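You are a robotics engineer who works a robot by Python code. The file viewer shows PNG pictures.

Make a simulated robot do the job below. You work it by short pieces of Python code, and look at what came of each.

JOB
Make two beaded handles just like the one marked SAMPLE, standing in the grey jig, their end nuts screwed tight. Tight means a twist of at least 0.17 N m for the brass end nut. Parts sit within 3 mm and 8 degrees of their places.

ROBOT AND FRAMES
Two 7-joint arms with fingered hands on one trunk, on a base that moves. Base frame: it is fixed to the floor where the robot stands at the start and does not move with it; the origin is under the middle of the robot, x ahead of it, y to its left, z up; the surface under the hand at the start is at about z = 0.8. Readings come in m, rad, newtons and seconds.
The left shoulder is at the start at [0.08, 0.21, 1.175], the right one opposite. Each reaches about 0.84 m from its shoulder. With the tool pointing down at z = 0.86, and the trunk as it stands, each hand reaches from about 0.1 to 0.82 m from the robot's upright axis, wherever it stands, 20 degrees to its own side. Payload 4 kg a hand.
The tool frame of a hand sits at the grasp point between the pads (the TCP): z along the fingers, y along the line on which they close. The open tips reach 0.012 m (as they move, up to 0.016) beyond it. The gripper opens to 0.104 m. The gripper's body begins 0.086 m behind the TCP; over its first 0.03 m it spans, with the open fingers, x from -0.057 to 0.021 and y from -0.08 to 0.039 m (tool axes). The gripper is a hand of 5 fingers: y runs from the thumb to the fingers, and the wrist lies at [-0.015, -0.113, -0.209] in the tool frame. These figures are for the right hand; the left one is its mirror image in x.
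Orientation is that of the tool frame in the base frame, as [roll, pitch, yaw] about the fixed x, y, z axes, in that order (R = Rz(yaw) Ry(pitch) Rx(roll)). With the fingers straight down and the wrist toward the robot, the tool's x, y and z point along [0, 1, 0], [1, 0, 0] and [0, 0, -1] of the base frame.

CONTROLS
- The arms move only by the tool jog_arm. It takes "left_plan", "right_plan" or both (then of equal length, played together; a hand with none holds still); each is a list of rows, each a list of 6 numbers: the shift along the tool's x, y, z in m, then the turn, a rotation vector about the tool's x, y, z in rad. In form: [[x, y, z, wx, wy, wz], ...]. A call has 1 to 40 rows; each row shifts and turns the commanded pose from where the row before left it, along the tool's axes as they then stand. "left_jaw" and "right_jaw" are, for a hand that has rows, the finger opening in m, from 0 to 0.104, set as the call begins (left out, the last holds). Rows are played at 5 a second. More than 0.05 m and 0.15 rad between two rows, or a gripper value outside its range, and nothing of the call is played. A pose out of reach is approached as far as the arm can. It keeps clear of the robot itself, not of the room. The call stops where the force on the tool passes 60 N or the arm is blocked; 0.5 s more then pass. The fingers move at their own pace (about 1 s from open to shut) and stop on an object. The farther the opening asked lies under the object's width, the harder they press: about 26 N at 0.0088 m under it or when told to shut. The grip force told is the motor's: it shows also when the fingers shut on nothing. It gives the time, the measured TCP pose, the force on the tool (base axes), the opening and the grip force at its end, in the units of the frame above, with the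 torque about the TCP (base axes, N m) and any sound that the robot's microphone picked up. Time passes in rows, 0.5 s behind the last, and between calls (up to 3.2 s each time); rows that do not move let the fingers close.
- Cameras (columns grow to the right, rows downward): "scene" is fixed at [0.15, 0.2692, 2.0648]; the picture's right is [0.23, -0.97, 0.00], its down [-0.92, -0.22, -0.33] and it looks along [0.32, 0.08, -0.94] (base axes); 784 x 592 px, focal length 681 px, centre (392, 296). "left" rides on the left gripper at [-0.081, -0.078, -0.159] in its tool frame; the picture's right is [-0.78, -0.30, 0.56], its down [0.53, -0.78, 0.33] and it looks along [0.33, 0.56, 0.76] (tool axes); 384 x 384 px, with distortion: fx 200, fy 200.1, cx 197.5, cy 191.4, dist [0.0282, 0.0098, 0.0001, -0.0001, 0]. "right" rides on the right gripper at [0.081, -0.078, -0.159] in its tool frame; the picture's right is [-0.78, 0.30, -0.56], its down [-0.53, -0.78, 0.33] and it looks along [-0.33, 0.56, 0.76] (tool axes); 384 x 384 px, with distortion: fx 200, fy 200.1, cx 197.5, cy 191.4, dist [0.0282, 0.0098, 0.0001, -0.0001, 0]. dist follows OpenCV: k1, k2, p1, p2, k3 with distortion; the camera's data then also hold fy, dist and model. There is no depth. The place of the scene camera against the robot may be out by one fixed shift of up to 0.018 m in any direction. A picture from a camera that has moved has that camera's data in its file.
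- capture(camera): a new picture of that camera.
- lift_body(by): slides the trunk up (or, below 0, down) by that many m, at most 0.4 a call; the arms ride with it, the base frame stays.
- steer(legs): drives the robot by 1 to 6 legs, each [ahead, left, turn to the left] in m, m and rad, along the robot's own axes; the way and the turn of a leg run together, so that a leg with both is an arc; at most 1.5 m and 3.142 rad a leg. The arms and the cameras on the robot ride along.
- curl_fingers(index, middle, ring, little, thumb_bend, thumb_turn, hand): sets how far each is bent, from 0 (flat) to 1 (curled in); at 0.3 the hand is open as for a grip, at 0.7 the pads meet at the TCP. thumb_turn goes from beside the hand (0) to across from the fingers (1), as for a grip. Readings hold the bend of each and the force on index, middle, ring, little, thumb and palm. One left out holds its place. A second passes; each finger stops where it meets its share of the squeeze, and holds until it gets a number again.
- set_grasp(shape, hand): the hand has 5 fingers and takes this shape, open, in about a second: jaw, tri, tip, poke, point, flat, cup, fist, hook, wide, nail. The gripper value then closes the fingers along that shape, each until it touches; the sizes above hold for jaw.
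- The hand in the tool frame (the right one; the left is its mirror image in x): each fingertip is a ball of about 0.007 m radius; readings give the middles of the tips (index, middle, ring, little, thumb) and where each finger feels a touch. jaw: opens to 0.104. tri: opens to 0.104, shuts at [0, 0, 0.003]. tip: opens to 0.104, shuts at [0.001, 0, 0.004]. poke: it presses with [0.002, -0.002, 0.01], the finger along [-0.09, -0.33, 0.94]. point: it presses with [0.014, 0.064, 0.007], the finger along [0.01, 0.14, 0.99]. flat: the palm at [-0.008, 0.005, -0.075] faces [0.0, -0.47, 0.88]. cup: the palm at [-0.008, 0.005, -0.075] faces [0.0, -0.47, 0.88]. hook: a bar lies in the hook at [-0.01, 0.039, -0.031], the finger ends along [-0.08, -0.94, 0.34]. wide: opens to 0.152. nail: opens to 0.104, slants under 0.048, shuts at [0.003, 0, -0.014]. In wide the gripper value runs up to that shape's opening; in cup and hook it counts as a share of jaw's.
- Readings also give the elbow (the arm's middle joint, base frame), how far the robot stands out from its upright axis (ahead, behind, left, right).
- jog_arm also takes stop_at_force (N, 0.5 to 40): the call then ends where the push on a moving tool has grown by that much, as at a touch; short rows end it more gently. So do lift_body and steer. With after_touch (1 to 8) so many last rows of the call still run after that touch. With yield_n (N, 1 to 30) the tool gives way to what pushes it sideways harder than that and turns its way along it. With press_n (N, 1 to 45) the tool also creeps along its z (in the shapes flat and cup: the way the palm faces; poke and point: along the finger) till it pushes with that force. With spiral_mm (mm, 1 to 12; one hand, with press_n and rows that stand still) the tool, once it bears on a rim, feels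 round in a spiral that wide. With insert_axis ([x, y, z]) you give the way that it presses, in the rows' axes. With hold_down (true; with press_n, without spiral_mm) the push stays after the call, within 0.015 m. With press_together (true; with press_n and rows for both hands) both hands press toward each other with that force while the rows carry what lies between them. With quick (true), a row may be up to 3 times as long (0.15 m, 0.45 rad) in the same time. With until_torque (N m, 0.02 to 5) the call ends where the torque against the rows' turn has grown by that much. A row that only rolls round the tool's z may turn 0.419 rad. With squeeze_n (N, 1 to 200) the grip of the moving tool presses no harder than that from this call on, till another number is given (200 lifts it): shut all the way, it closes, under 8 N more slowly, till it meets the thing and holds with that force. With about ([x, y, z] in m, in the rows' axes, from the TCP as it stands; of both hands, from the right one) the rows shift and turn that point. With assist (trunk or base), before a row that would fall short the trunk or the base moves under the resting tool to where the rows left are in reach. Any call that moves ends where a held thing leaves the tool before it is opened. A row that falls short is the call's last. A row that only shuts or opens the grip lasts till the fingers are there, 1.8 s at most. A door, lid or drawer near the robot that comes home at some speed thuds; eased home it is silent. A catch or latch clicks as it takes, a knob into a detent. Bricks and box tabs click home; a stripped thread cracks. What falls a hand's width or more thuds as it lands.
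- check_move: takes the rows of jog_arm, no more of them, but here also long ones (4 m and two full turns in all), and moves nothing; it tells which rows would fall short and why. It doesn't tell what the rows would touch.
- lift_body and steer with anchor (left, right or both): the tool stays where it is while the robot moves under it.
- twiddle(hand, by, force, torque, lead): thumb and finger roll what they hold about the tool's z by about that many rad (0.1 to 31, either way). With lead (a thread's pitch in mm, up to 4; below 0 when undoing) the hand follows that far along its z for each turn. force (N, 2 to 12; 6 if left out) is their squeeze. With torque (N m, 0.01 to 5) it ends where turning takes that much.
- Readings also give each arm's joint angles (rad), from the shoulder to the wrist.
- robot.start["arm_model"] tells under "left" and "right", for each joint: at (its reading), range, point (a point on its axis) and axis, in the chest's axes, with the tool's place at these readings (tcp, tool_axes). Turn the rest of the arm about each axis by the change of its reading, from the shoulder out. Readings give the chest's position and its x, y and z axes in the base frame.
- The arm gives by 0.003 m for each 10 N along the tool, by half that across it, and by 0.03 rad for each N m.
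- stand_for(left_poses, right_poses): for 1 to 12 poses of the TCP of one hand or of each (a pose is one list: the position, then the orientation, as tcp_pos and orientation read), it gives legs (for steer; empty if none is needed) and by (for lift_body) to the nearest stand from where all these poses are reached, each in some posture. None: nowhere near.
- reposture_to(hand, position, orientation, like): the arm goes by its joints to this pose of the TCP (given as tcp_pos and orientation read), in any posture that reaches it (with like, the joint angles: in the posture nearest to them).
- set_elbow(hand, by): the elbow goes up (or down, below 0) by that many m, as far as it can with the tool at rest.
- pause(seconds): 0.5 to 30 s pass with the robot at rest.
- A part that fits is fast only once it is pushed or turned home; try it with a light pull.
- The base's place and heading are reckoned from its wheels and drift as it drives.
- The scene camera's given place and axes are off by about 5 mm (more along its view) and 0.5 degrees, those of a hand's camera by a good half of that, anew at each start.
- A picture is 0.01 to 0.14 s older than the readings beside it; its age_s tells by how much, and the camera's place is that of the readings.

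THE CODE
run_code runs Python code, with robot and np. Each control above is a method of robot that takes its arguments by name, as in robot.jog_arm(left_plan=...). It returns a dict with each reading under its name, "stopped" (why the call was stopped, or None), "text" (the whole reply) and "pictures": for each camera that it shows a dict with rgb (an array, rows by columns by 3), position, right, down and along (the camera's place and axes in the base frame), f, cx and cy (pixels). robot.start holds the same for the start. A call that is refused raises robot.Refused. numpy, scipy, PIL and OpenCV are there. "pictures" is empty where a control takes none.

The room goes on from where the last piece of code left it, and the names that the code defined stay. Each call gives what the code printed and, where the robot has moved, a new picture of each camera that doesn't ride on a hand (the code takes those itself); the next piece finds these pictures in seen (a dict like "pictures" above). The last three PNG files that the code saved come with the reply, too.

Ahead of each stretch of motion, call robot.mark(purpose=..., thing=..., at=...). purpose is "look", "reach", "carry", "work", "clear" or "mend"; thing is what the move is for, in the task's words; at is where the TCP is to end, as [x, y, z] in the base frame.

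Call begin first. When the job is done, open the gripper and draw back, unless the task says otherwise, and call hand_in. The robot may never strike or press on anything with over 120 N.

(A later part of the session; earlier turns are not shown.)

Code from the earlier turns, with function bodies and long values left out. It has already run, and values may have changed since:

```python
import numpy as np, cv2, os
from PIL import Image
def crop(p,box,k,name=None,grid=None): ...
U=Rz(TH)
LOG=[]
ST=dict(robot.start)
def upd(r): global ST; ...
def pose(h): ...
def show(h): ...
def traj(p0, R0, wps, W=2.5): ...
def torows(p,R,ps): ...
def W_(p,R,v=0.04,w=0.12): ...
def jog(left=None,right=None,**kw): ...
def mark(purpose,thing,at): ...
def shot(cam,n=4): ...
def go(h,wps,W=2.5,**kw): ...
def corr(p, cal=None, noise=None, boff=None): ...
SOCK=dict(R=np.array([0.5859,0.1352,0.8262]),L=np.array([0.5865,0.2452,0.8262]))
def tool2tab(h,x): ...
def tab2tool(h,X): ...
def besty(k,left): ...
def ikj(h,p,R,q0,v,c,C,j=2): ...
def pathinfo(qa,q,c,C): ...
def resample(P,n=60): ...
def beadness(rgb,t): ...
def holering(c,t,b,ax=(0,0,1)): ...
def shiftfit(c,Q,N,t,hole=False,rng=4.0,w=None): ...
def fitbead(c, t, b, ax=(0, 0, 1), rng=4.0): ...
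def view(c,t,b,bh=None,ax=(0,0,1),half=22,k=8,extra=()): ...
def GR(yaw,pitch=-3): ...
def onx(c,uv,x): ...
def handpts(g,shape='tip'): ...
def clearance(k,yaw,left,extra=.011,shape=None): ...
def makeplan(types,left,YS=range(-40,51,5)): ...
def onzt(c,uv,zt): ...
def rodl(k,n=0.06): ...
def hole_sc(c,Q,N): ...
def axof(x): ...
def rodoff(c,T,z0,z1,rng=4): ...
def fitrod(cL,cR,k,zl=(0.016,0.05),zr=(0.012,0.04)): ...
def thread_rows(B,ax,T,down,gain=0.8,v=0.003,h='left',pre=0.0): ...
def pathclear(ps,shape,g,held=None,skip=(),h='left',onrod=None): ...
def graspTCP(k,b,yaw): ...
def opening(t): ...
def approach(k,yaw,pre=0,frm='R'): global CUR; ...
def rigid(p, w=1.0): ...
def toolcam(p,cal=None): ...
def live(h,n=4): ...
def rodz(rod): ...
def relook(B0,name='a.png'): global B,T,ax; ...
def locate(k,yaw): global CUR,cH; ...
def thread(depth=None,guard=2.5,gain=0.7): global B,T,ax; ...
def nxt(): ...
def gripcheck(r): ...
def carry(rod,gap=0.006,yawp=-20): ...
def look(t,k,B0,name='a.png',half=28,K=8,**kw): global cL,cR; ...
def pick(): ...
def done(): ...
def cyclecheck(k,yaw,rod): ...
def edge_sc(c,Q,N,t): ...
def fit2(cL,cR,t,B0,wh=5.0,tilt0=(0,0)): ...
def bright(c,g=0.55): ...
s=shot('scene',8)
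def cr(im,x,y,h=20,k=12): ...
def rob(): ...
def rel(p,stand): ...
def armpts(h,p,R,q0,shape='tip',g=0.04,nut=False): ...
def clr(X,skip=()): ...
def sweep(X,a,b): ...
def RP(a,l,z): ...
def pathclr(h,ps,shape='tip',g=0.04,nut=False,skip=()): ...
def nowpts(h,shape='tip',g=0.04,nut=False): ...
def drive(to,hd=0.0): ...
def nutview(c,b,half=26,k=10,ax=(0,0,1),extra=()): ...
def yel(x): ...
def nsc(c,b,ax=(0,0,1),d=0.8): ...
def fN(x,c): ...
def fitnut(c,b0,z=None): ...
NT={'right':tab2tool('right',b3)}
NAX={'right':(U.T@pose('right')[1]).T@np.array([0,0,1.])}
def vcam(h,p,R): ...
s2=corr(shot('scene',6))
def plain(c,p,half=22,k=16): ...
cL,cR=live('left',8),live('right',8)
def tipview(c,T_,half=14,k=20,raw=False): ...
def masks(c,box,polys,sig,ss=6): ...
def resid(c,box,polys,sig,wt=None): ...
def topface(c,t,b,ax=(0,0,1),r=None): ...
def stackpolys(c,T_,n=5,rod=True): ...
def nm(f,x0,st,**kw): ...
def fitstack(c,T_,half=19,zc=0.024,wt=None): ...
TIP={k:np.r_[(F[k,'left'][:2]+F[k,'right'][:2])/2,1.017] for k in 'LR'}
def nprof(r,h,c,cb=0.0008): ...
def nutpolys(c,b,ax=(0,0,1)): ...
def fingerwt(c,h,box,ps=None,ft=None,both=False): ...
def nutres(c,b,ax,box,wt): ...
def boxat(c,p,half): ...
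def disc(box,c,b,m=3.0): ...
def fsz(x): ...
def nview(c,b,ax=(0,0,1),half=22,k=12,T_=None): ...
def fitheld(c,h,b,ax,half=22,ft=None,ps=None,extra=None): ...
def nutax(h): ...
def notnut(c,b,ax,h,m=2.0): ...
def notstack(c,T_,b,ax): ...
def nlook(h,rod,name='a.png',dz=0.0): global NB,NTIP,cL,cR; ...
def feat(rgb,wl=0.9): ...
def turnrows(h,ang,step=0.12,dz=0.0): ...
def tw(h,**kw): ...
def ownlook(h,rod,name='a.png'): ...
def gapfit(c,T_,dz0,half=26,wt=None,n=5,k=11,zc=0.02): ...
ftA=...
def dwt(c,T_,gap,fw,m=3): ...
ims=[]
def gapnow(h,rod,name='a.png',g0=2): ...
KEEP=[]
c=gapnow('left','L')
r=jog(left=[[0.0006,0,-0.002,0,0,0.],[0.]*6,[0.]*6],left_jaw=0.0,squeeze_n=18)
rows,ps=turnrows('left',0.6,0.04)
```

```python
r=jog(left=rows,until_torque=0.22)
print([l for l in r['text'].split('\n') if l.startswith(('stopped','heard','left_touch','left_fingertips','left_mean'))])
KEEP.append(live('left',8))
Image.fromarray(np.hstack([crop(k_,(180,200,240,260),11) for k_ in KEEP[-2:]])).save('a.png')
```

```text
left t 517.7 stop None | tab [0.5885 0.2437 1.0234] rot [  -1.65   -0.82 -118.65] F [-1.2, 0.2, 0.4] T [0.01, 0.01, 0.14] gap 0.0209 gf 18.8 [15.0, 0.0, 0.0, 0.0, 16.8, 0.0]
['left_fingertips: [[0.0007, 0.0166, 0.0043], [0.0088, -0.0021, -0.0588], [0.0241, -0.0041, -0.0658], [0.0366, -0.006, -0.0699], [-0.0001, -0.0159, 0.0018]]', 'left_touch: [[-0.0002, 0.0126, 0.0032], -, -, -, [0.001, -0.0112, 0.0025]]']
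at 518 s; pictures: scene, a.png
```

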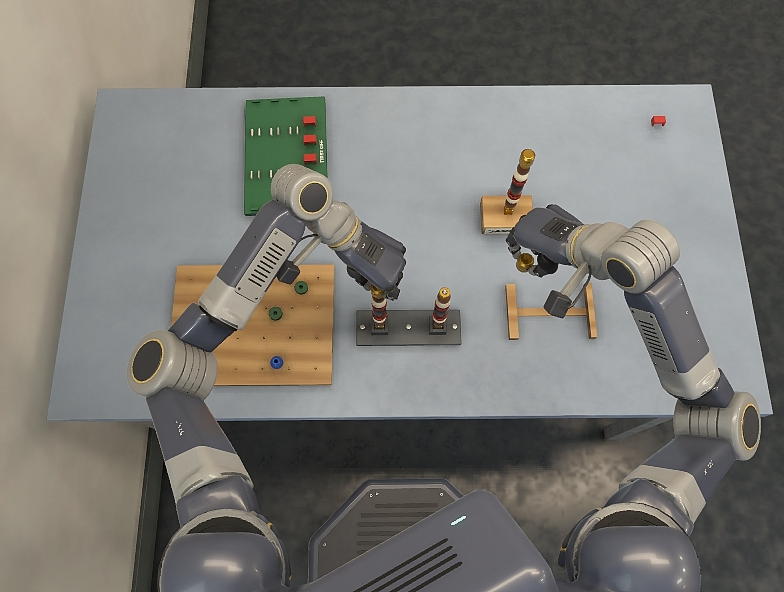

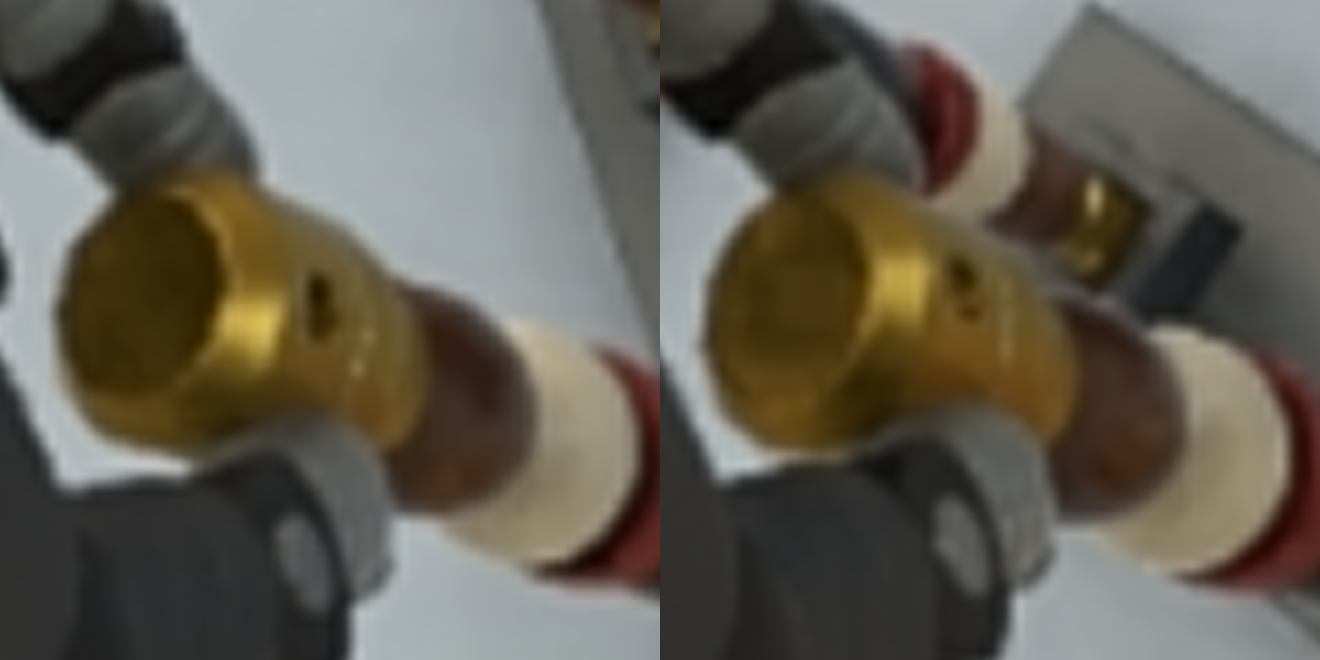

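```python
NT['left']=np.array([0.0004,0.0,0.0138]); NAX['left']=(U.T@pose('left')[1]).T@np.array([0,0,1.])
rows,ps=turnrows('left',0.6,0.035); print(len(rows),robot.check_move(left_plan=rows)['text'].split('\n')[0],pathclr('left',ps,g=0.024,skip=('stackL',))[0][-1])
r=jog(left=[[0.]*6]*2+rows,left_jaw=0.0,squeeze_n=26,until_torque=0.10)
print([l for l in r['text'].split('\n') if l.startswith(('stopped','heard','left_touch','left_fingertips','left_mean','left joints'))])
KEEP.append(live('left',8))
Image.fromarray(np.hstack([crop(k_,(180,200,240,260),11) for k_ in KEEP[-2:]])).save('a.png')
```

```text
18 every row is in reach (0.065, 'stackR')
left t 522.1 stop stopped in row 16 (left hand): the held thing left the tool; the commanded pose is now the measured one | tab [0.5887 0.2451 1.0237] rot [  -2.1    -0.82 -144.95] F [0.1, 1.0, 1.5] T [-0.01, 0.01, 0.0] gap 0.0008 gf 0.1 [0.0, 0.1, 0.0, 0.1, 1.3, 0.0]
['left_fingertips: [[-0.0014, 0.0092, 0.0036], [0.0092, -0.0043, -0.0472], [0.0246, -0.0074, -0.0559], [0.0359, -0.009, -0.0619], [-0.0013, -0.0077, 0.002]]', 'left_touch: [-, -, -, -, [0.0061, -0.0049, 0.0041]]', "left joints allow a turn about the tool's z of: [1.222, -4.538]", 'stopped in row 16 (left hand): the held thing left the tool; the commanded pose is now the measured one']
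at 522 s; pictures: scene, a.png
```

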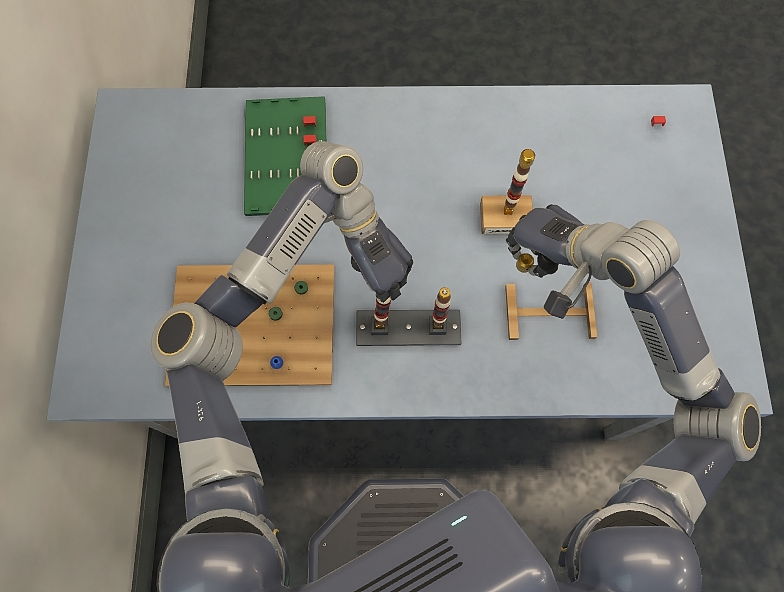

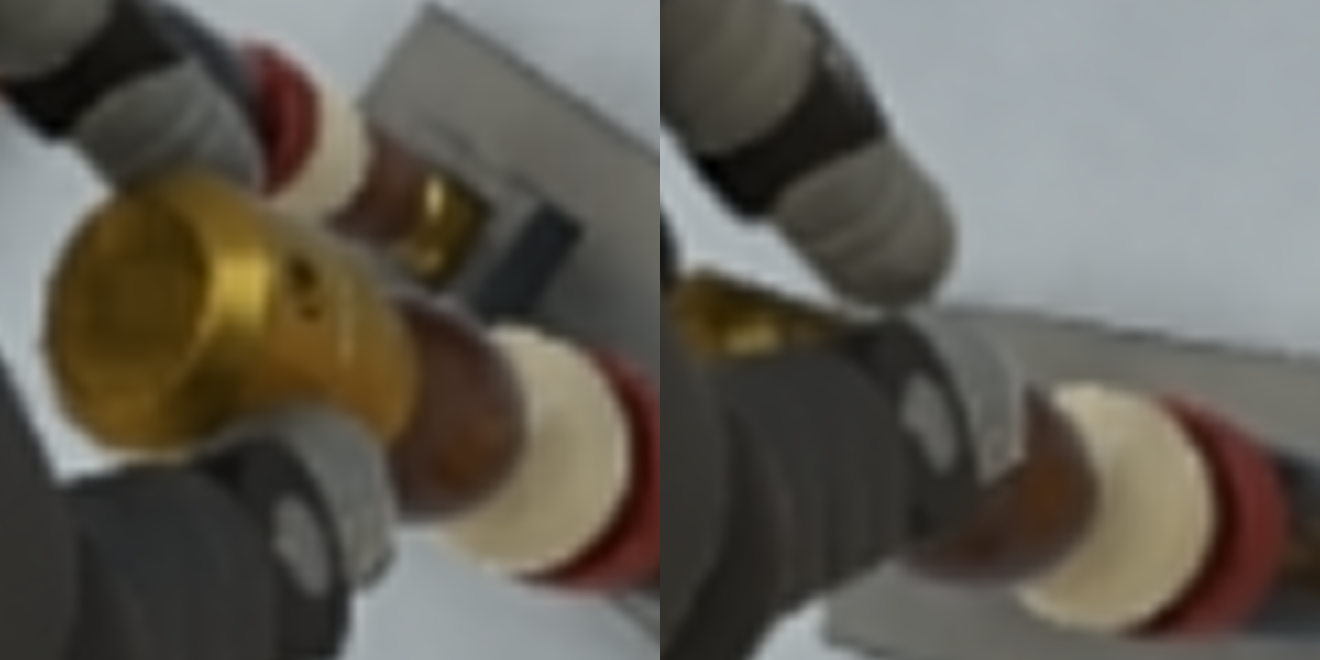

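```python
cL,cR=live('left',10),live('right',10); sS=corr(shot('scene',8))
Image.fromarray(np.hstack([crop(cL,(170,150,340,320),4),crop(cR,(20,40,190,210),4)])).save('a.png')
Image.fromarray(np.hstack([crop(sS,(345,265,425,350),8),crop(s2 if False else corr(s),(345,265,425,350),8)])).save('b.png')
print(SOCK, ST['left_joint angles'])
```

```text
{'R': array([0.5856, 0.1352, 0.828 ]), 'L': array([0.586 , 0.2452, 0.828 ])} [0.229, 1.333, -1.175, 0.902, 1.805, -1.909, -1.766]
at 522 s; pictures: a.png, b.png
```

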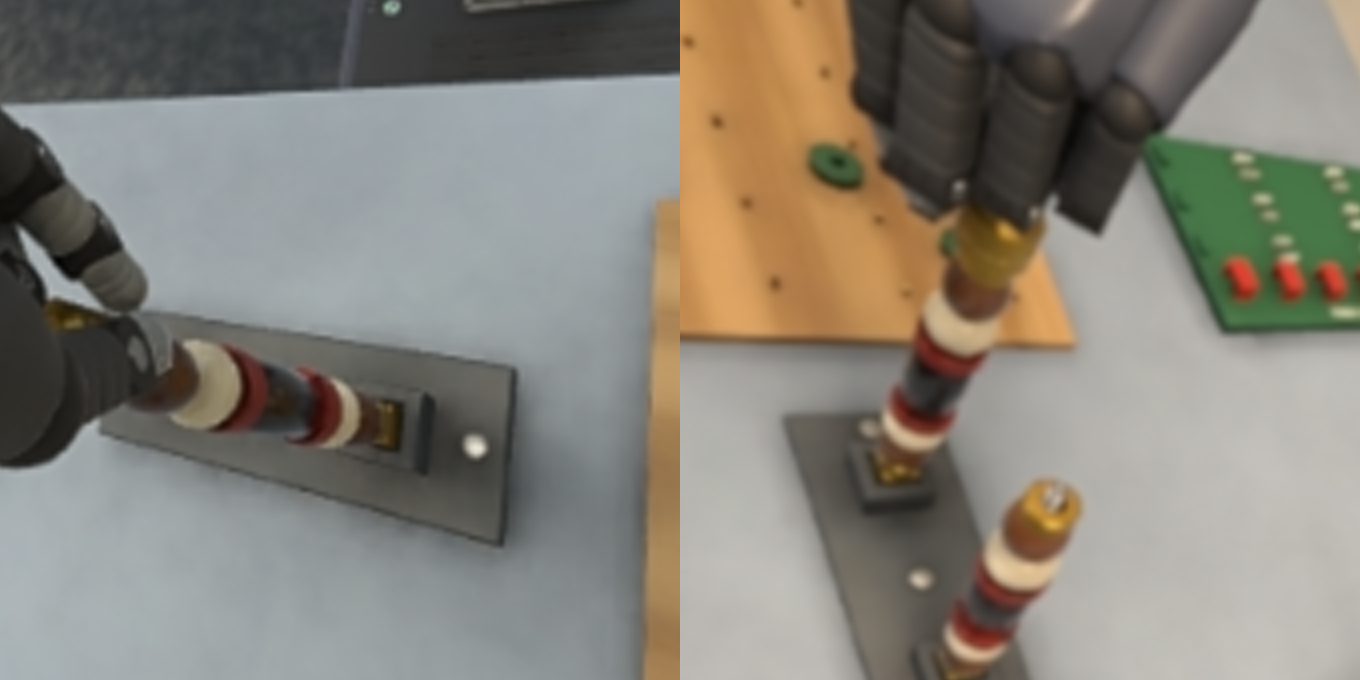

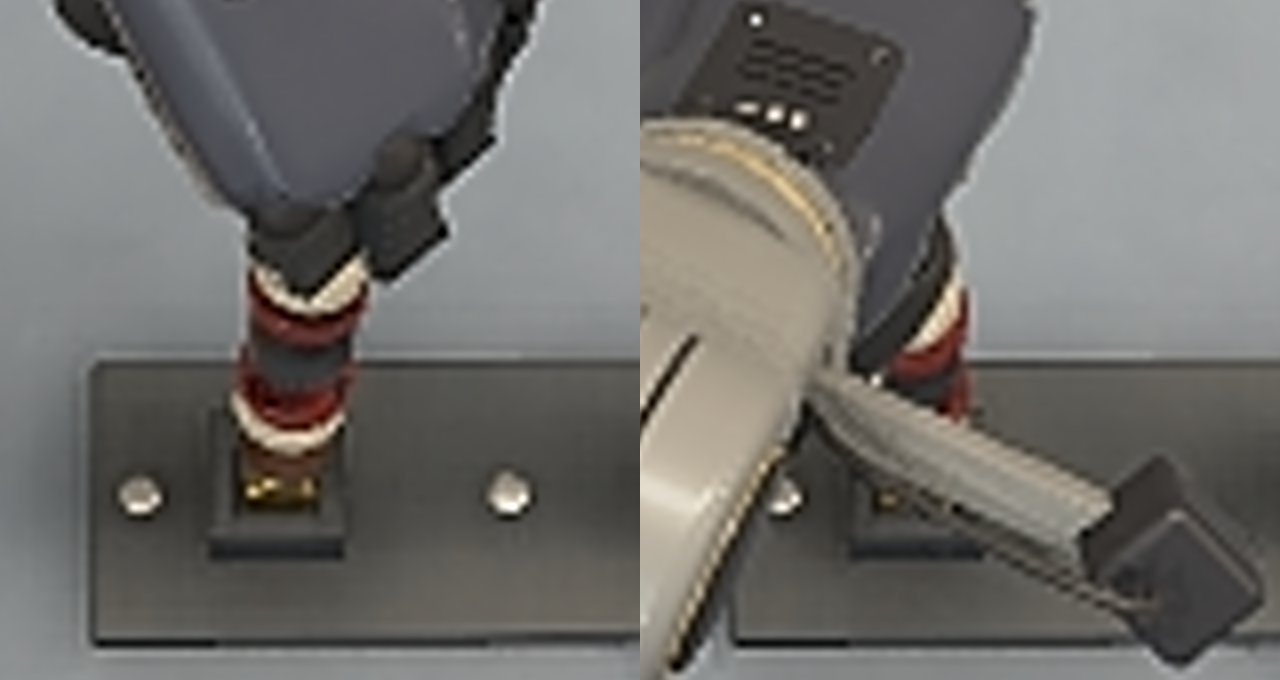

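```python
mark('mend','left handle, pushed aside by the pinch',tool2tab('left',[0,0,0]))
r=jog(left=[[0.]*6]*4,left_jaw=0.05); print([l for l in r['text'].split('\n') if l.startswith(('stopped','heard','left_touch'))])
cL,cR=live('left',10),live('right',10)
Image.fromarray(np.hstack([crop(cL,(170,150,340,320),4),crop(cR,(20,40,190,210),4)])).save('a.png')
for k,c in (('L',cL),('L',cR)): print(fitstack(c,TIP[k],half=22,zc=0.05,wt=notnut(c,TIP['L']-[0,0,.008],(0,0,1),'left')))
for l in LOG:
    for h in('left','right'):
        if l.get(h+'_shape')=='tri' and l.get(h+'_finger_gap',1)<0.06: print(h,l['clock'],l[h+'_finger_gap'],l[h+'_finger_force'],l[h+'_finger forces'],np.array(l[h+'_fingertips'])[[0,1,2,4]].tolist())
```

```text
left t 523.5 stop None | tab [0.5889 0.2449 1.0234] rot [  -2.14   -0.68 -144.94] F [0.2, 1.2, -0.2] T [-0.04, -0.02, 0.03] gap 0.0496 gf 0.0 [0.0, 0.1, 0.0, 0.0, 0.0, 0.0]
[]
(array([0.5887, 0.2443, 1.017 ]), np.float64(0.052986081186014354))
(array([0.5891, 0.2452, 1.017 ]), np.float64(0.06542421237109054))
left 9.8 0.0412 0.2 [0.1, 0.1, 0.0, 0.0, 0.0, 0.0] [[-0.0087, 0.0269, 0.0042], [0.0074, 0.0269, 0.0031], [0.0256, -0.0075, -0.0562], [-0.0002, -0.028, 0.0035]]
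left 13.6 0.0412 0.1 [0.0, 0.0, 0.1, 0.0, 0.0, 0.0] [[-0.0087, 0.0269, 0.0042], [0.0074, 0.0269, 0.0031], [0.0256, -0.0075, -0.0562], [-0.0002, -0.028, 0.0035]]
left 16.8 0.0298 0.0 [0.0, 0.0, 0.0, 0.1, 0.0, 0.1] [[-0.0082, 0.0217, 0.0042], [0.0092, 0.0216, 0.0042], [0.025, -0.0069, -0.0555], [-0.0001, -0.0233, 0.0028]]
left 18.1 0.0298 0.1 [0.1, 0.0, 0.0, 0.0, 0.0, 0.1] [[-0.0082, 0.0217, 0.0042], [0.0092, 0.0216, 0.0042], [0.025, -0.0069, -0.0555], [-0.0001, -0.0233, 0.0028]]
left 19.8 0.0013 26.1 [6.0, 7.3, 0.0, 0.1, 13.1, 0.1] [[-0.009, 0.0064, 0.0034], [0.009, 0.0066, 0.003], [0.0252, -0.0071, -0.0571], [-0.0004, -0.0087, 0.0021]]
left 23.1 0.0 18.0 [0.1, 0.0, 0.0, 0.1, 0.1, 0.0] [[-0.009, 0.0064, 0.0034], [0.0108, -0.0018, 0.0004], [0.0247, -0.0038, -0.0659], [-0.0011, 0.0007, -0.0001]]
left 26.9 0.0505 0.1 [0.0, 0.0, 0.0, 0.1, 0.0, 0.0] [[-0.0086, 0.0316, 0.0038], [0.0095, 0.0321, 0.004], [0.0246, -0.0074, -0.0555], [0.0002, -0.0332, 0.0029]]
at 524 s; pictures: scene, a.png
```

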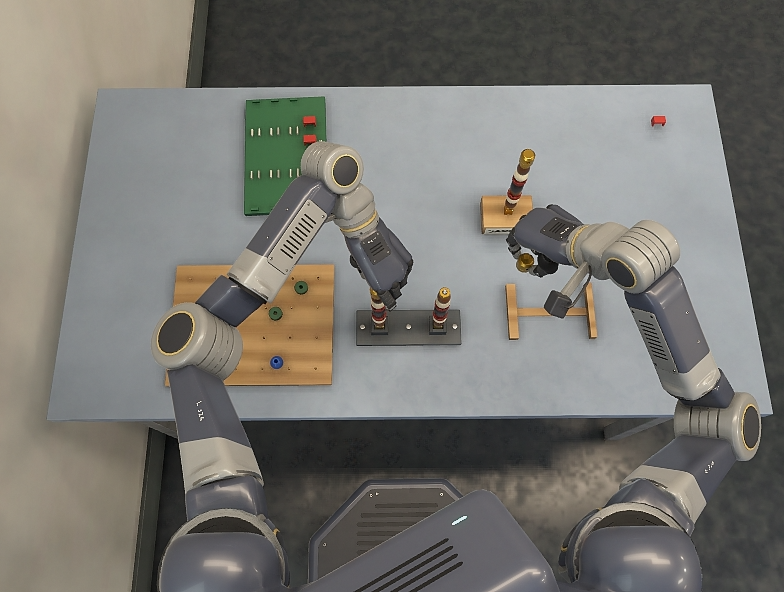

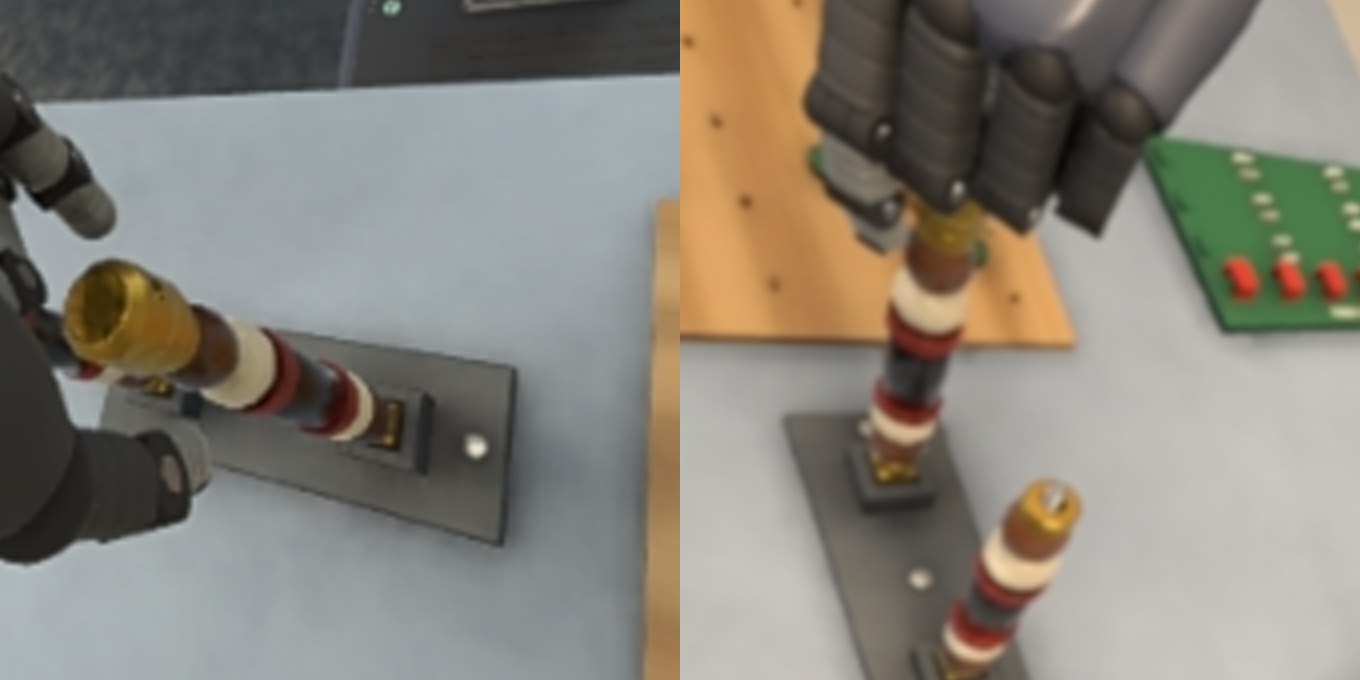

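```python
Rg=GR(-50,-1.5); g=np.array([0.5887,0.2446,1.0232])
pl=tool2tab('left',[0,0,0])
mark('mend','left end nut, new grip with three fingers',g)
r=go('left',[W_(g+[0,0,0.034],GR(-110,-1.5),0.012,0.135),W_(g+[0,0,0.034],Rg,0.02,0.135)],W=2)
r=upd(robot.set_grasp(shape='tri',hand='left')); show('left')
mark('reach','left end nut',g)
r=go('left',[W_(g,Rg,0.008)],W=1.5,left_jaw=0.04); print(np.array(r['left_fingertips']),r.get('left_touch'))
c=gapnow('left','L')
```

```text
left t 526.8 stop None | tab [0.5887 0.244  1.0562] rot [ -0.91  -1.7  -49.55] F [-0.1, 0.0, -0.8] T [-0.04, 0.02, 0.01] gap 0.0496 gf 0.1 [0.0, 0.1, 0.0, 0.1, 0.0, 0.0]
left t 527.7 stop None | tab [0.5891 0.244  1.0561] rot [ -0.86  -1.72 -49.73] F [0.0, -0.4, -0.4] T [0.0, 0.01, 0.0] gap 0.0973 gf 0.0 [0.0, 0.1, 0.0, 0.0, 0.0, 0.0]
left t 529.5 stop None | tab [0.5871 0.2457 1.0243] rot [ -0.34  -1.44 -49.85] F [-0.4, -0.8, 0.6] T [-0.03, 0.01, 0.03] gap 0.0389 gf 0.1 [0.0, 0.0, 0.0, 0.0, 0.0, 0.1]
[[-0.0089  0.0263  0.0035]
 [ 0.0088  0.0274  0.0028]
 [ 0.0246 -0.0074 -0.0559]
 [ 0.0362 -0.0084 -0.0624]
 [ 0.0001 -0.0272  0.0029]] None
gap reading 2.4 0.0522 [0.5886 0.2454 1.017 ] nut foot in tool [ 0.8  0.9 15.1]
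at 530 s; pictures: scene, a.png
```

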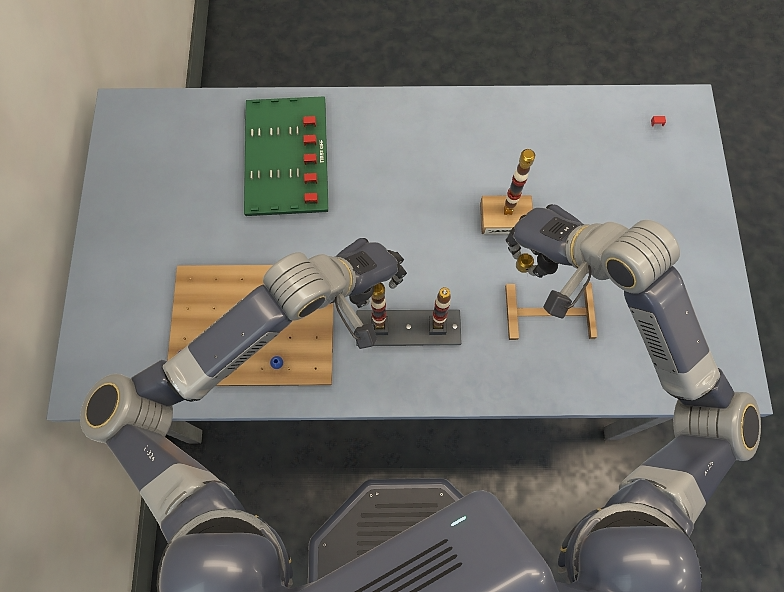

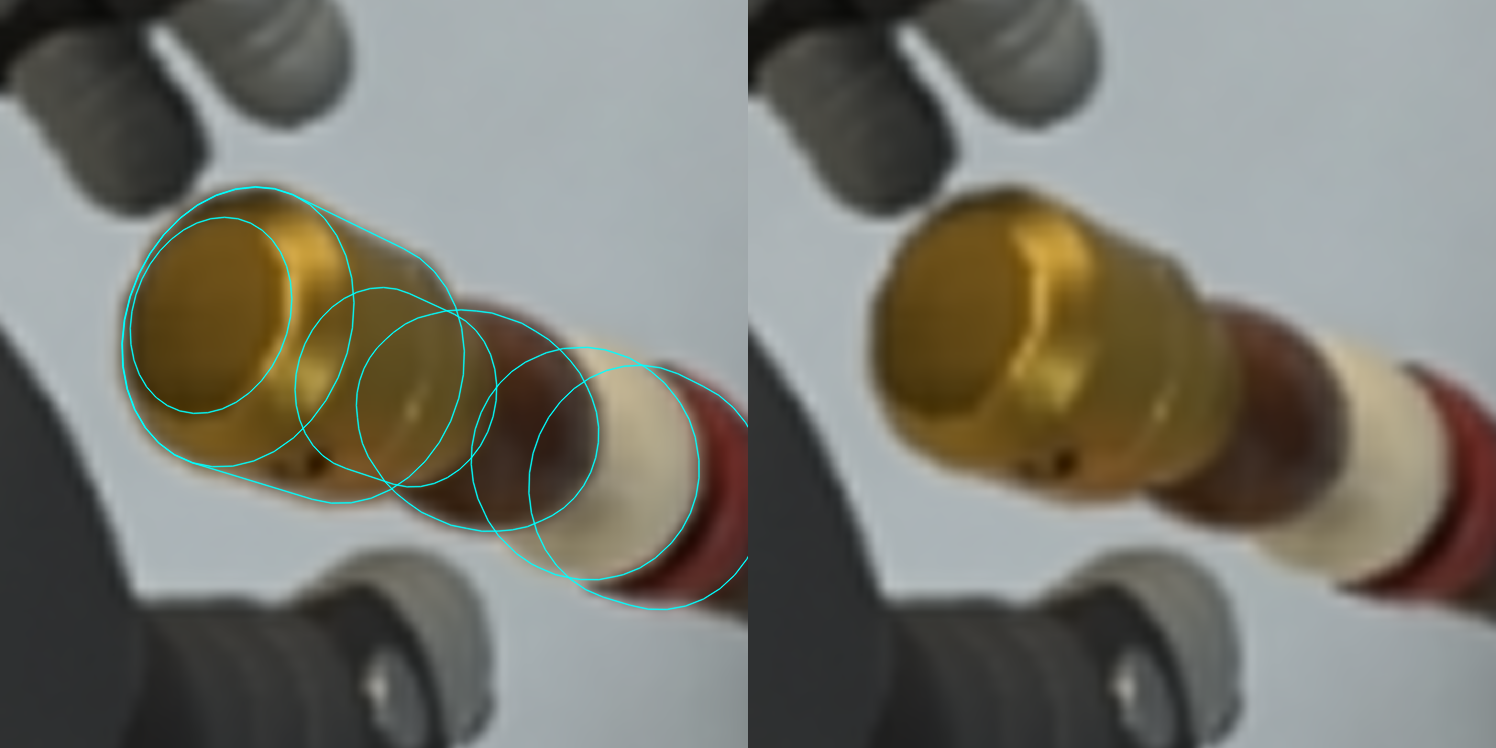

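```python
mark('work','left end nut',tool2tab('left',[0,0,0]))
r=jog(left=[[0.0005,0.0003,0.0005,0,0,0.],[0.]*6,[0.]*6],left_jaw=0.0,squeeze_n=26); print(r.get('left_touch'),np.array(r['left_fingertips'])[[0,1,4]],r.get('left_mean force'))
K0=(live('left',8),live('right',8),corr(shot('scene',6)))
def trio(K,rod='L'):
    return np.hstack([crop(K[0],boxat(K[0],TIP[rod]+[0,0,0.002],24),10),crop(K[1],boxat(K[1],TIP[rod]+[0,0,0.002],24),10),crop(K[2],boxat(K[2],TIP[rod]+[0,0,0.002],16),15)])
Image.fromarray(trio(K0)).save('a.png')
```

```text
left t 531.7 stop None | tab [0.5885 0.2467 1.0233] rot [ -0.34  -1.44 -49.85] F [0.2, 0.5, -0.3] T [-0.01, -0.01, 0.0] gap 0.0172 gf 26.2 [11.9, 12.9, 0.0, 0.0, 22.2, 0.0]
[[-0.007, 0.0123, 0.0042], [0.0067, 0.0118, 0.0039], None, None, [-0.0013, -0.0097, 0.0022]] [[-0.01    0.0163  0.0042]
 [ 0.0102  0.0142  0.0028]
 [-0.0004 -0.0151  0.0016]] [0.14, -0.03, -0.21]
at 532 s; pictures: scene, a.png
```

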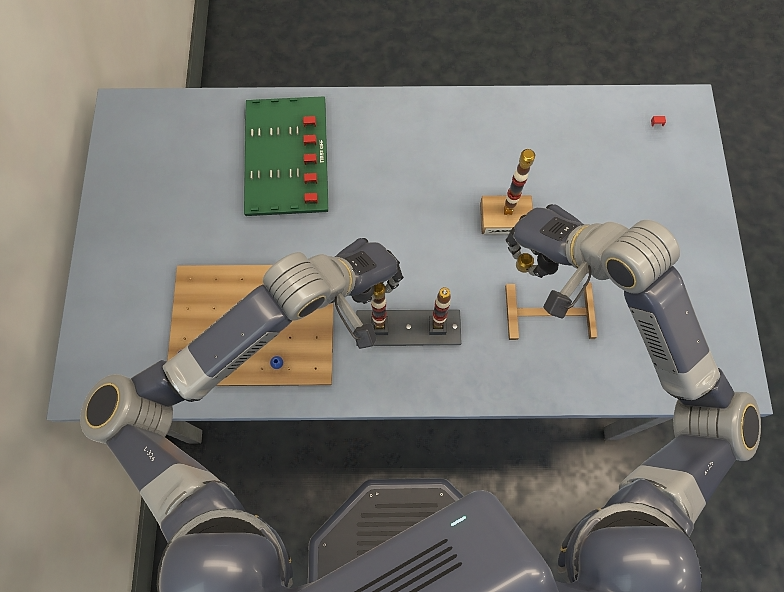

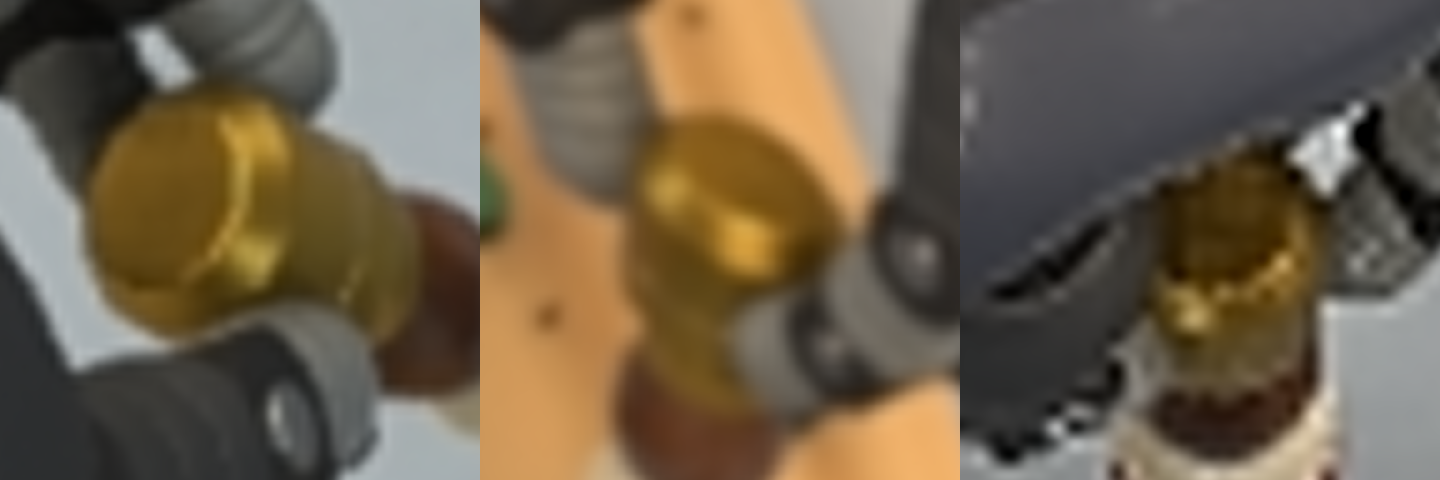

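```python
NT['left']=np.array([0.0,0.0012,0.0145]); NAX['left']=(U.T@pose('left')[1]).T@np.array([0,0,1.])
rows,ps=turnrows('left',0.5,0.04); print(len(rows),robot.check_move(left_plan=rows)['text'].split('\n')[0])
r=jog(left=rows,until_torque=0.22)
print([l for l in r['text'].split('\n') if l.startswith(('stopped','heard','left_touch','left_fingertips','left_mean'))])
K1=(live('left',8),live('right',8),corr(shot('scene',6))); Image.fromarray(np.vstack([trio(K0),trio(K1)])).save('a.png')
```

```text
13 every row is in reach
left t 535.8 stop stopped in row 13 (left hand): the torque grew by the amount asked; the commanded pose is now the measured one | tab [0.5894 0.246  1.024 ] rot [ -0.84  -1.19 -75.68] F [-0.2, 0.1, -0.4] T [-0.03, -0.01, 0.21] gap 0.0166 gf 25.6 [11.7, 15.0, 0.0, 0.0, 24.0, 0.1]
['left_fingertips: [[-0.0093, 0.0156, 0.0042], [0.0105, 0.0136, 0.0023], [0.0254, -0.0043, -0.0654], [0.0371, -0.0058, -0.0705], [-0.0016, -0.0154, 0.0024]]', 'left_touch: [[-0.0066, 0.0128, 0.0037], [0.0072, 0.0125, 0.0053], -, -, [-0.0018, -0.0112, 0.0038]]', 'stopped in row 13 (left hand): the torque grew by the amount asked; the commanded pose is now the measured one']
at 536 s; pictures: scene, a.png
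```

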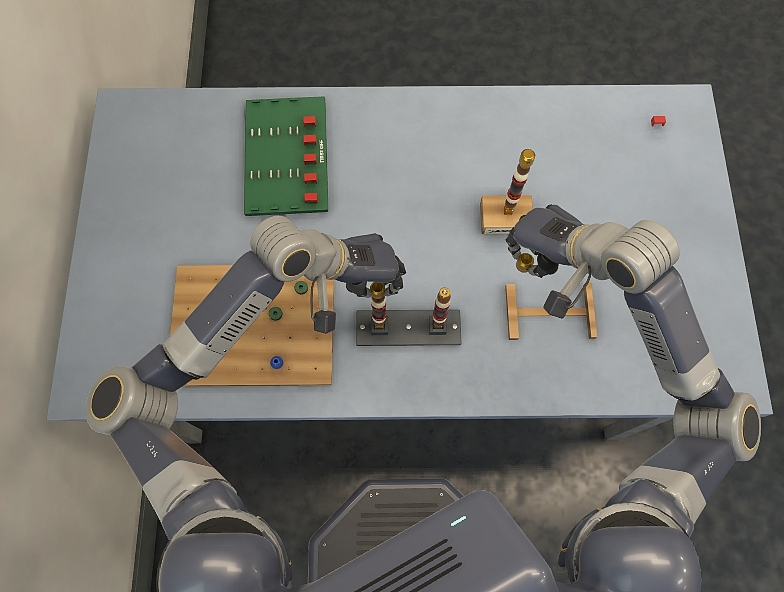

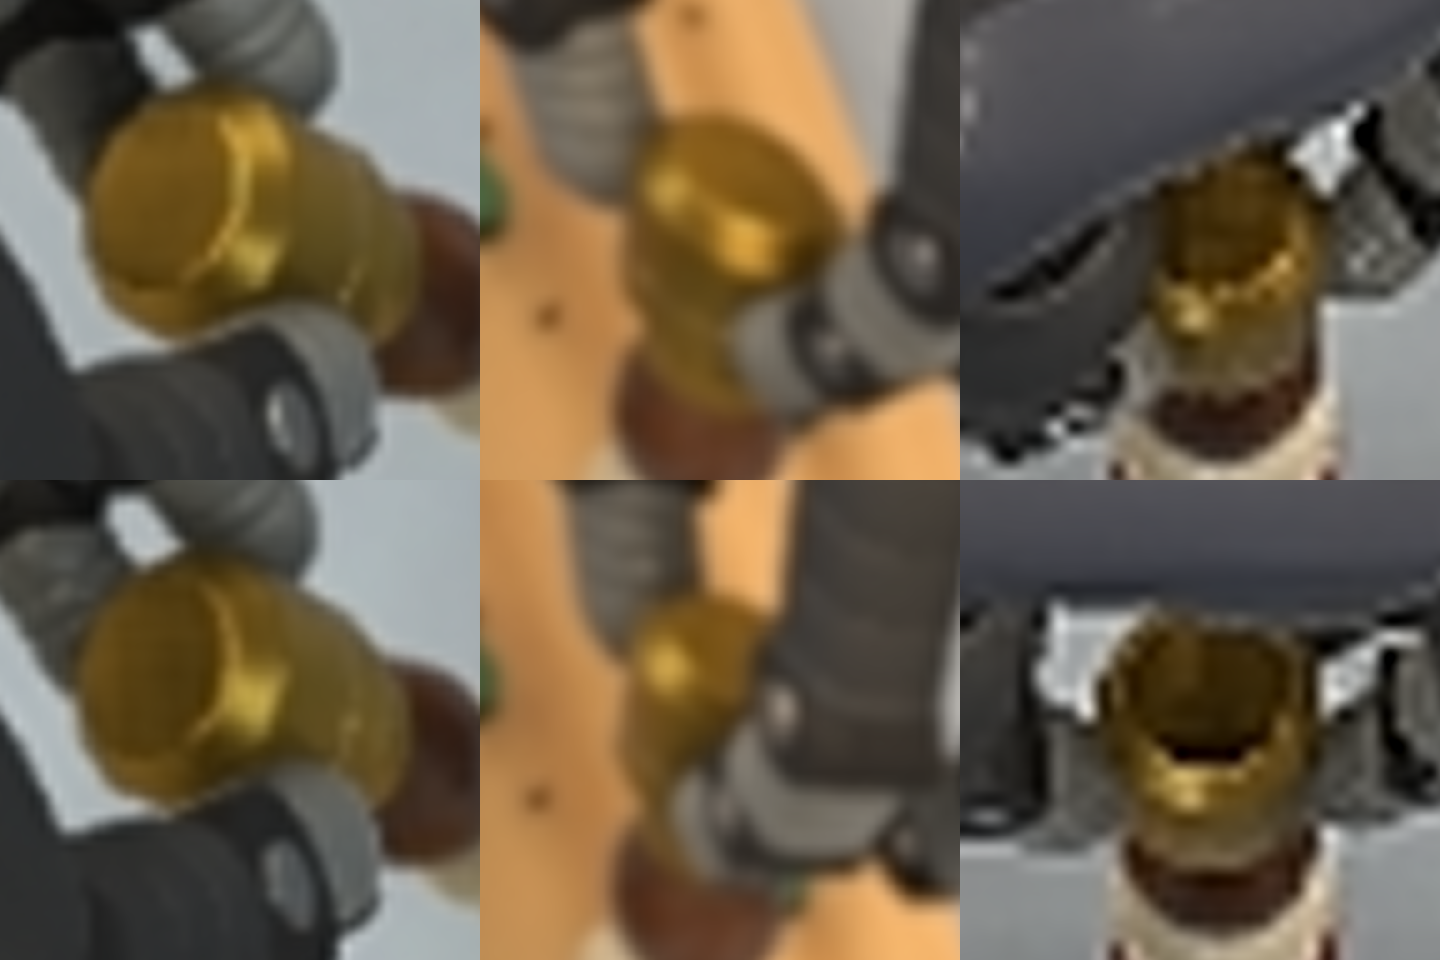

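```python
def torq(h,n=12):
    o=[]
    for i in range(n):
        r=robot.capture(camera='scene'); o.append([r.get('clock')]+list(r.get(h+'_torque') or [np.nan]*3))
    o=np.array(o,float); print(o[:,0].min(),o[:,0].max(),np.round(o[:,3],2),'mean',np.round(o[:,1:].mean(0),3)); return o
o=torq('left')
```

```text
nan nan [nan nan nan nan nan nan nan nan nan nan nan nan] mean [nan nan nan]
at 536 s; pictures: none, as the robot has not moved
```

```python
rows,ps=turnrows('left',0.28,0.04)
r=jog(left=rows,until_torque=0.06)
print([l for l in r['text'].split('\n') if l.startswith(('stopped','heard','left_touch','left_fingertips','left_mean'))])
K2=(live('left',8),live('right',8),corr(shot('scene',6))); Image.fromarray(trio(K2)).save('a.png')
```

```text
left t 536.8 stop stopped in row 3 (left hand): the held thing left the tool; the commanded pose is now the measured one | tab [0.5907 0.2439 1.0258] rot [ -0.92  -1.22 -78.55] F [0.9, -2.0, 1.6] T [-0.01, -0.01, 0.02] gap 0.0056 gf 26.3 [0.1, 0.1, 0.1, 0.0, 0.0, 0.0]
['left_fingertips: [[-0.0079, 0.0014, 0.0008], [0.0066, 0.0117, 0.0028], [0.0254, -0.0043, -0.0654], [0.0371, -0.0058, -0.0705], [0.0024, 0.0045, -0.0037]]', 'stopped in row 3 (left hand): the held thing left the tool; the commanded pose is now the measured one']
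at 537 s; pictures: scene, a.png
```

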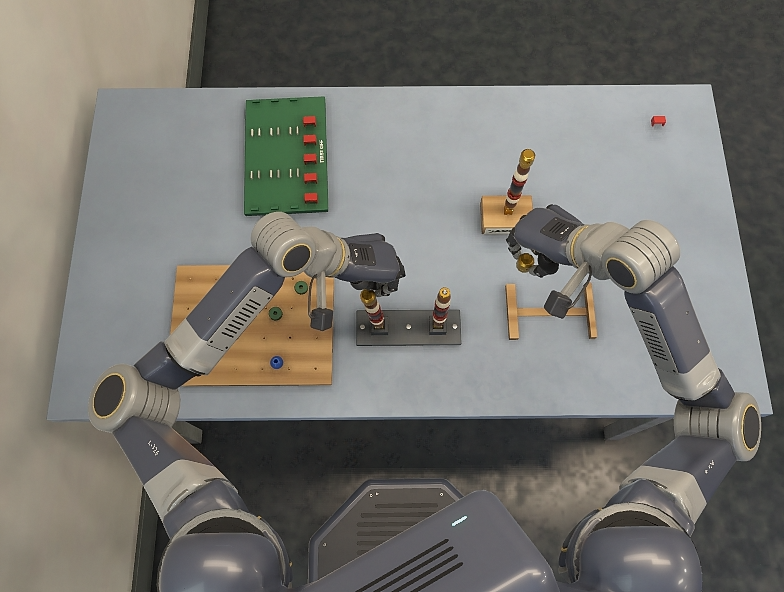

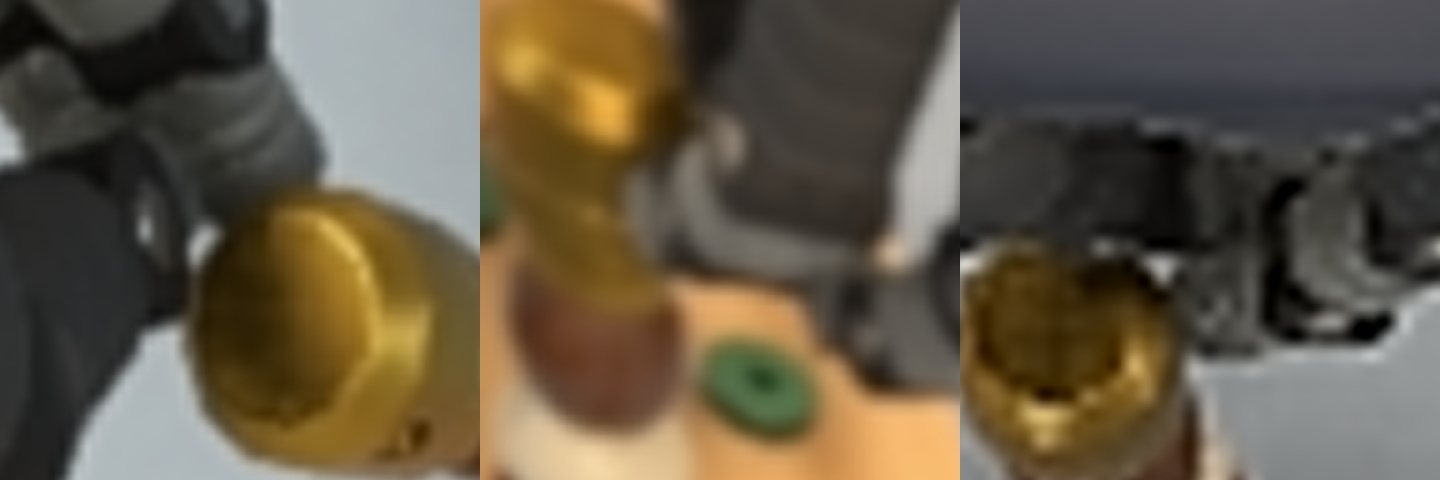

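```python
cL,cR=live('left',6),live('right',6); sS=corr(shot('scene',4))
Image.fromarray(np.hstack([crop(cL,(170,150,340,320),4),crop(cR,(20,40,190,210),4)])).save('a.png')
Image.fromarray(crop(sS,(345,265,425,350),8)).save('b.png')
```

```text
at 537 s; pictures: a.png, b.png
```

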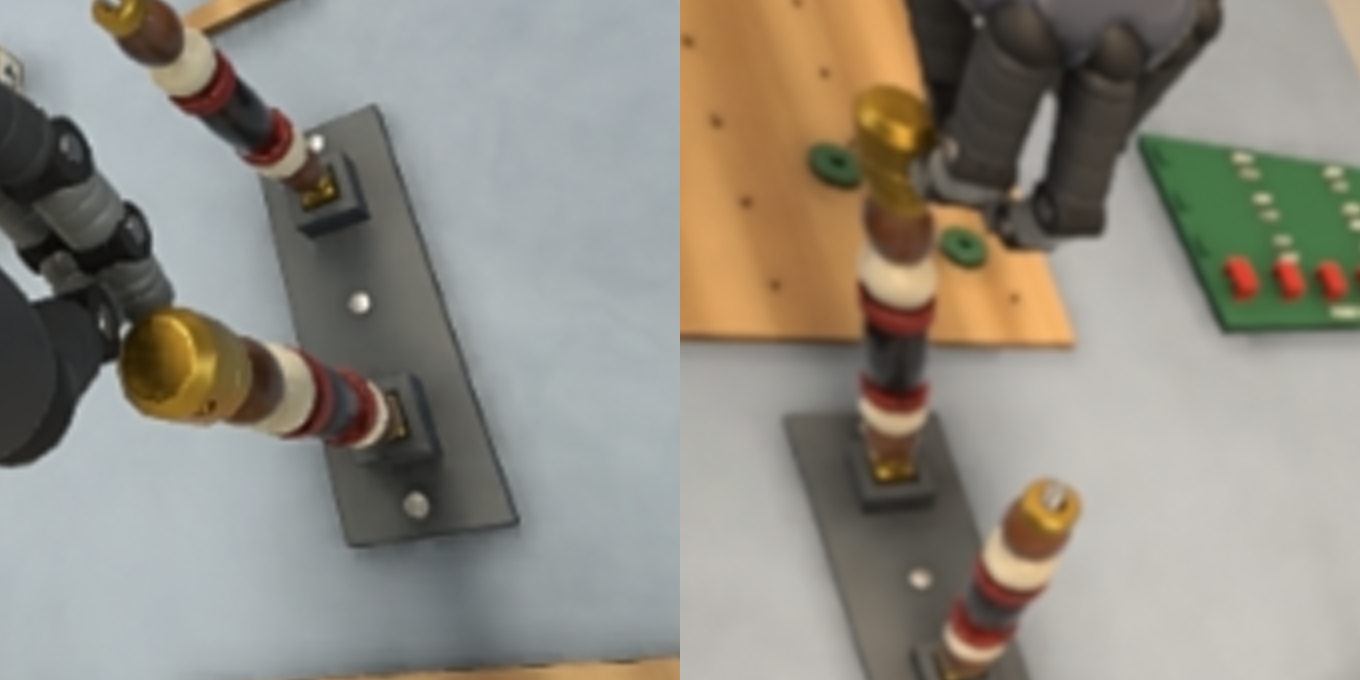

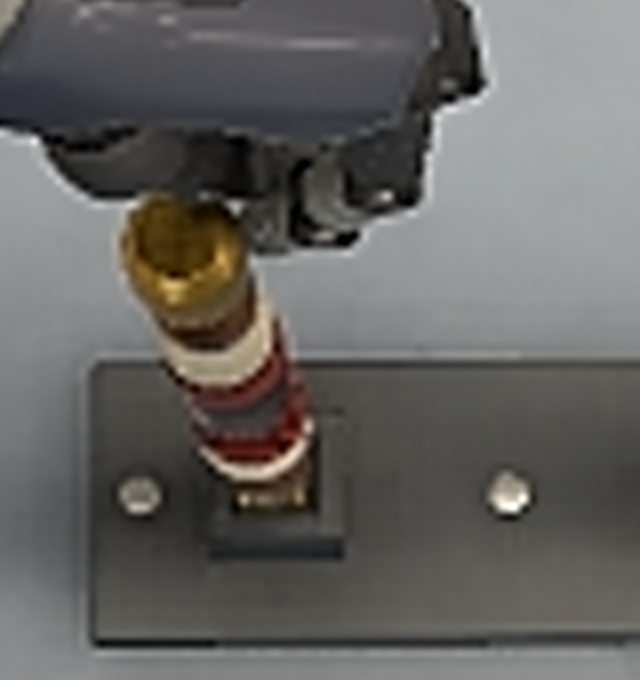

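```python
b=tool2tab('right',NT['right']); ax=nutax('right')
b1,e1=fitheld(cR,'right',b,ax); b2,e2=fitheld(cL,'right',b,ax,half=26); print(tab2tool('right',b1)*1e3,tab2tool('right',b2)*1e3,e1,e2)
for c in (cL,cR): print(fitstack(c,TIP['R']))
NT['right']=tab2tool('right',b1)
Image.fromarray(np.hstack([nview(cR,b1,ax,24,14),nview(cL,b2,ax,24,14)])).save('a.png')
pl=tool2tab('left',[0,0,0]); Rl=U.T@pose('left')[1]; WAITL=np.array([0.60,0.365,1.10])
wL=[W_(pl+[0.019,-0.017,0.007],Rl,0.007),W_(pl+[0.022,-0.012,0.045],Rl,0.015),W_(WAITL,GR(-48,-1.5),0.035,0.1)]
Rr=GR(42,-1.5); t0=TIP['R']+[0,0,0.008]-Rr@NT['right']
wR=[W_(t0+[0,-0.005,0.04],Rr,0.03),W_(t0,Rr,0.01)]
psL=traj(*pose('left'),wL,1.5); psR=[pose('right')]*7+traj(*pose('right'),wR,2)
print(len(psL),len(psR),t0); print(pathclr('right',psR[7:],g=0.024,nut=True,skip=('stackR',))[0][-1])
def handX(h,p,R,shape,g): return armpts(h,U.T@p,U.T@R,ST[h+'_joint angles'],shape,g)[0]
n=max(len(psL),len(psR)); psL+=[psL[-1]]*(n-len(psL)); psR+=[psR[-1]]*(n-len(psR))
def between(A,B): return (np.linalg.norm(A[:,None,:3]-B[None,:,:3],axis=-1)-A[:,None,3]-B[None,:,3]).min()
print([round(between(handX('left',*a,'tip',0.04),handX('right',*b_,'tip',0.024)),3) for a,b_ in zip(psL,psR)])
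rL,rR=torows(*pose('left'),psL),torows(*pose('right'),psR); print(robot.check_move(left_plan=rL,right_plan=rR)['text'].split('\n')[0])
```

```text
[ 0.6776 -0.7316 15.788 ] [-3.184  -1.9586 15.7683] 0.04971061194829948 0.054791931536899735
(array([0.5891, 0.1323, 1.017 ]), np.float64(0.0400040423709674))
(array([0.5877, 0.1354, 1.017 ]), np.float64(0.03131174721732719))
14 17 [0.5888 0.1353 1.0408]
(0.079, 'stackL')
[np.float64(0.153), np.float64(0.148), np.float64(0.142), np.float64(0.137), np.float64(0.132), np.float64(0.129), np.float64(0.127), np.float64(0.129), np.float64(0.13), np.float64(0.125), np.float64(0.121), np.float64(0.128), np.float64(0.146), np.float64(0.155), np.float64(0.155), np.float64(0.155), np.float64(0.155)]
every row is in reach
at 537 s; pictures: scene, a.png
```

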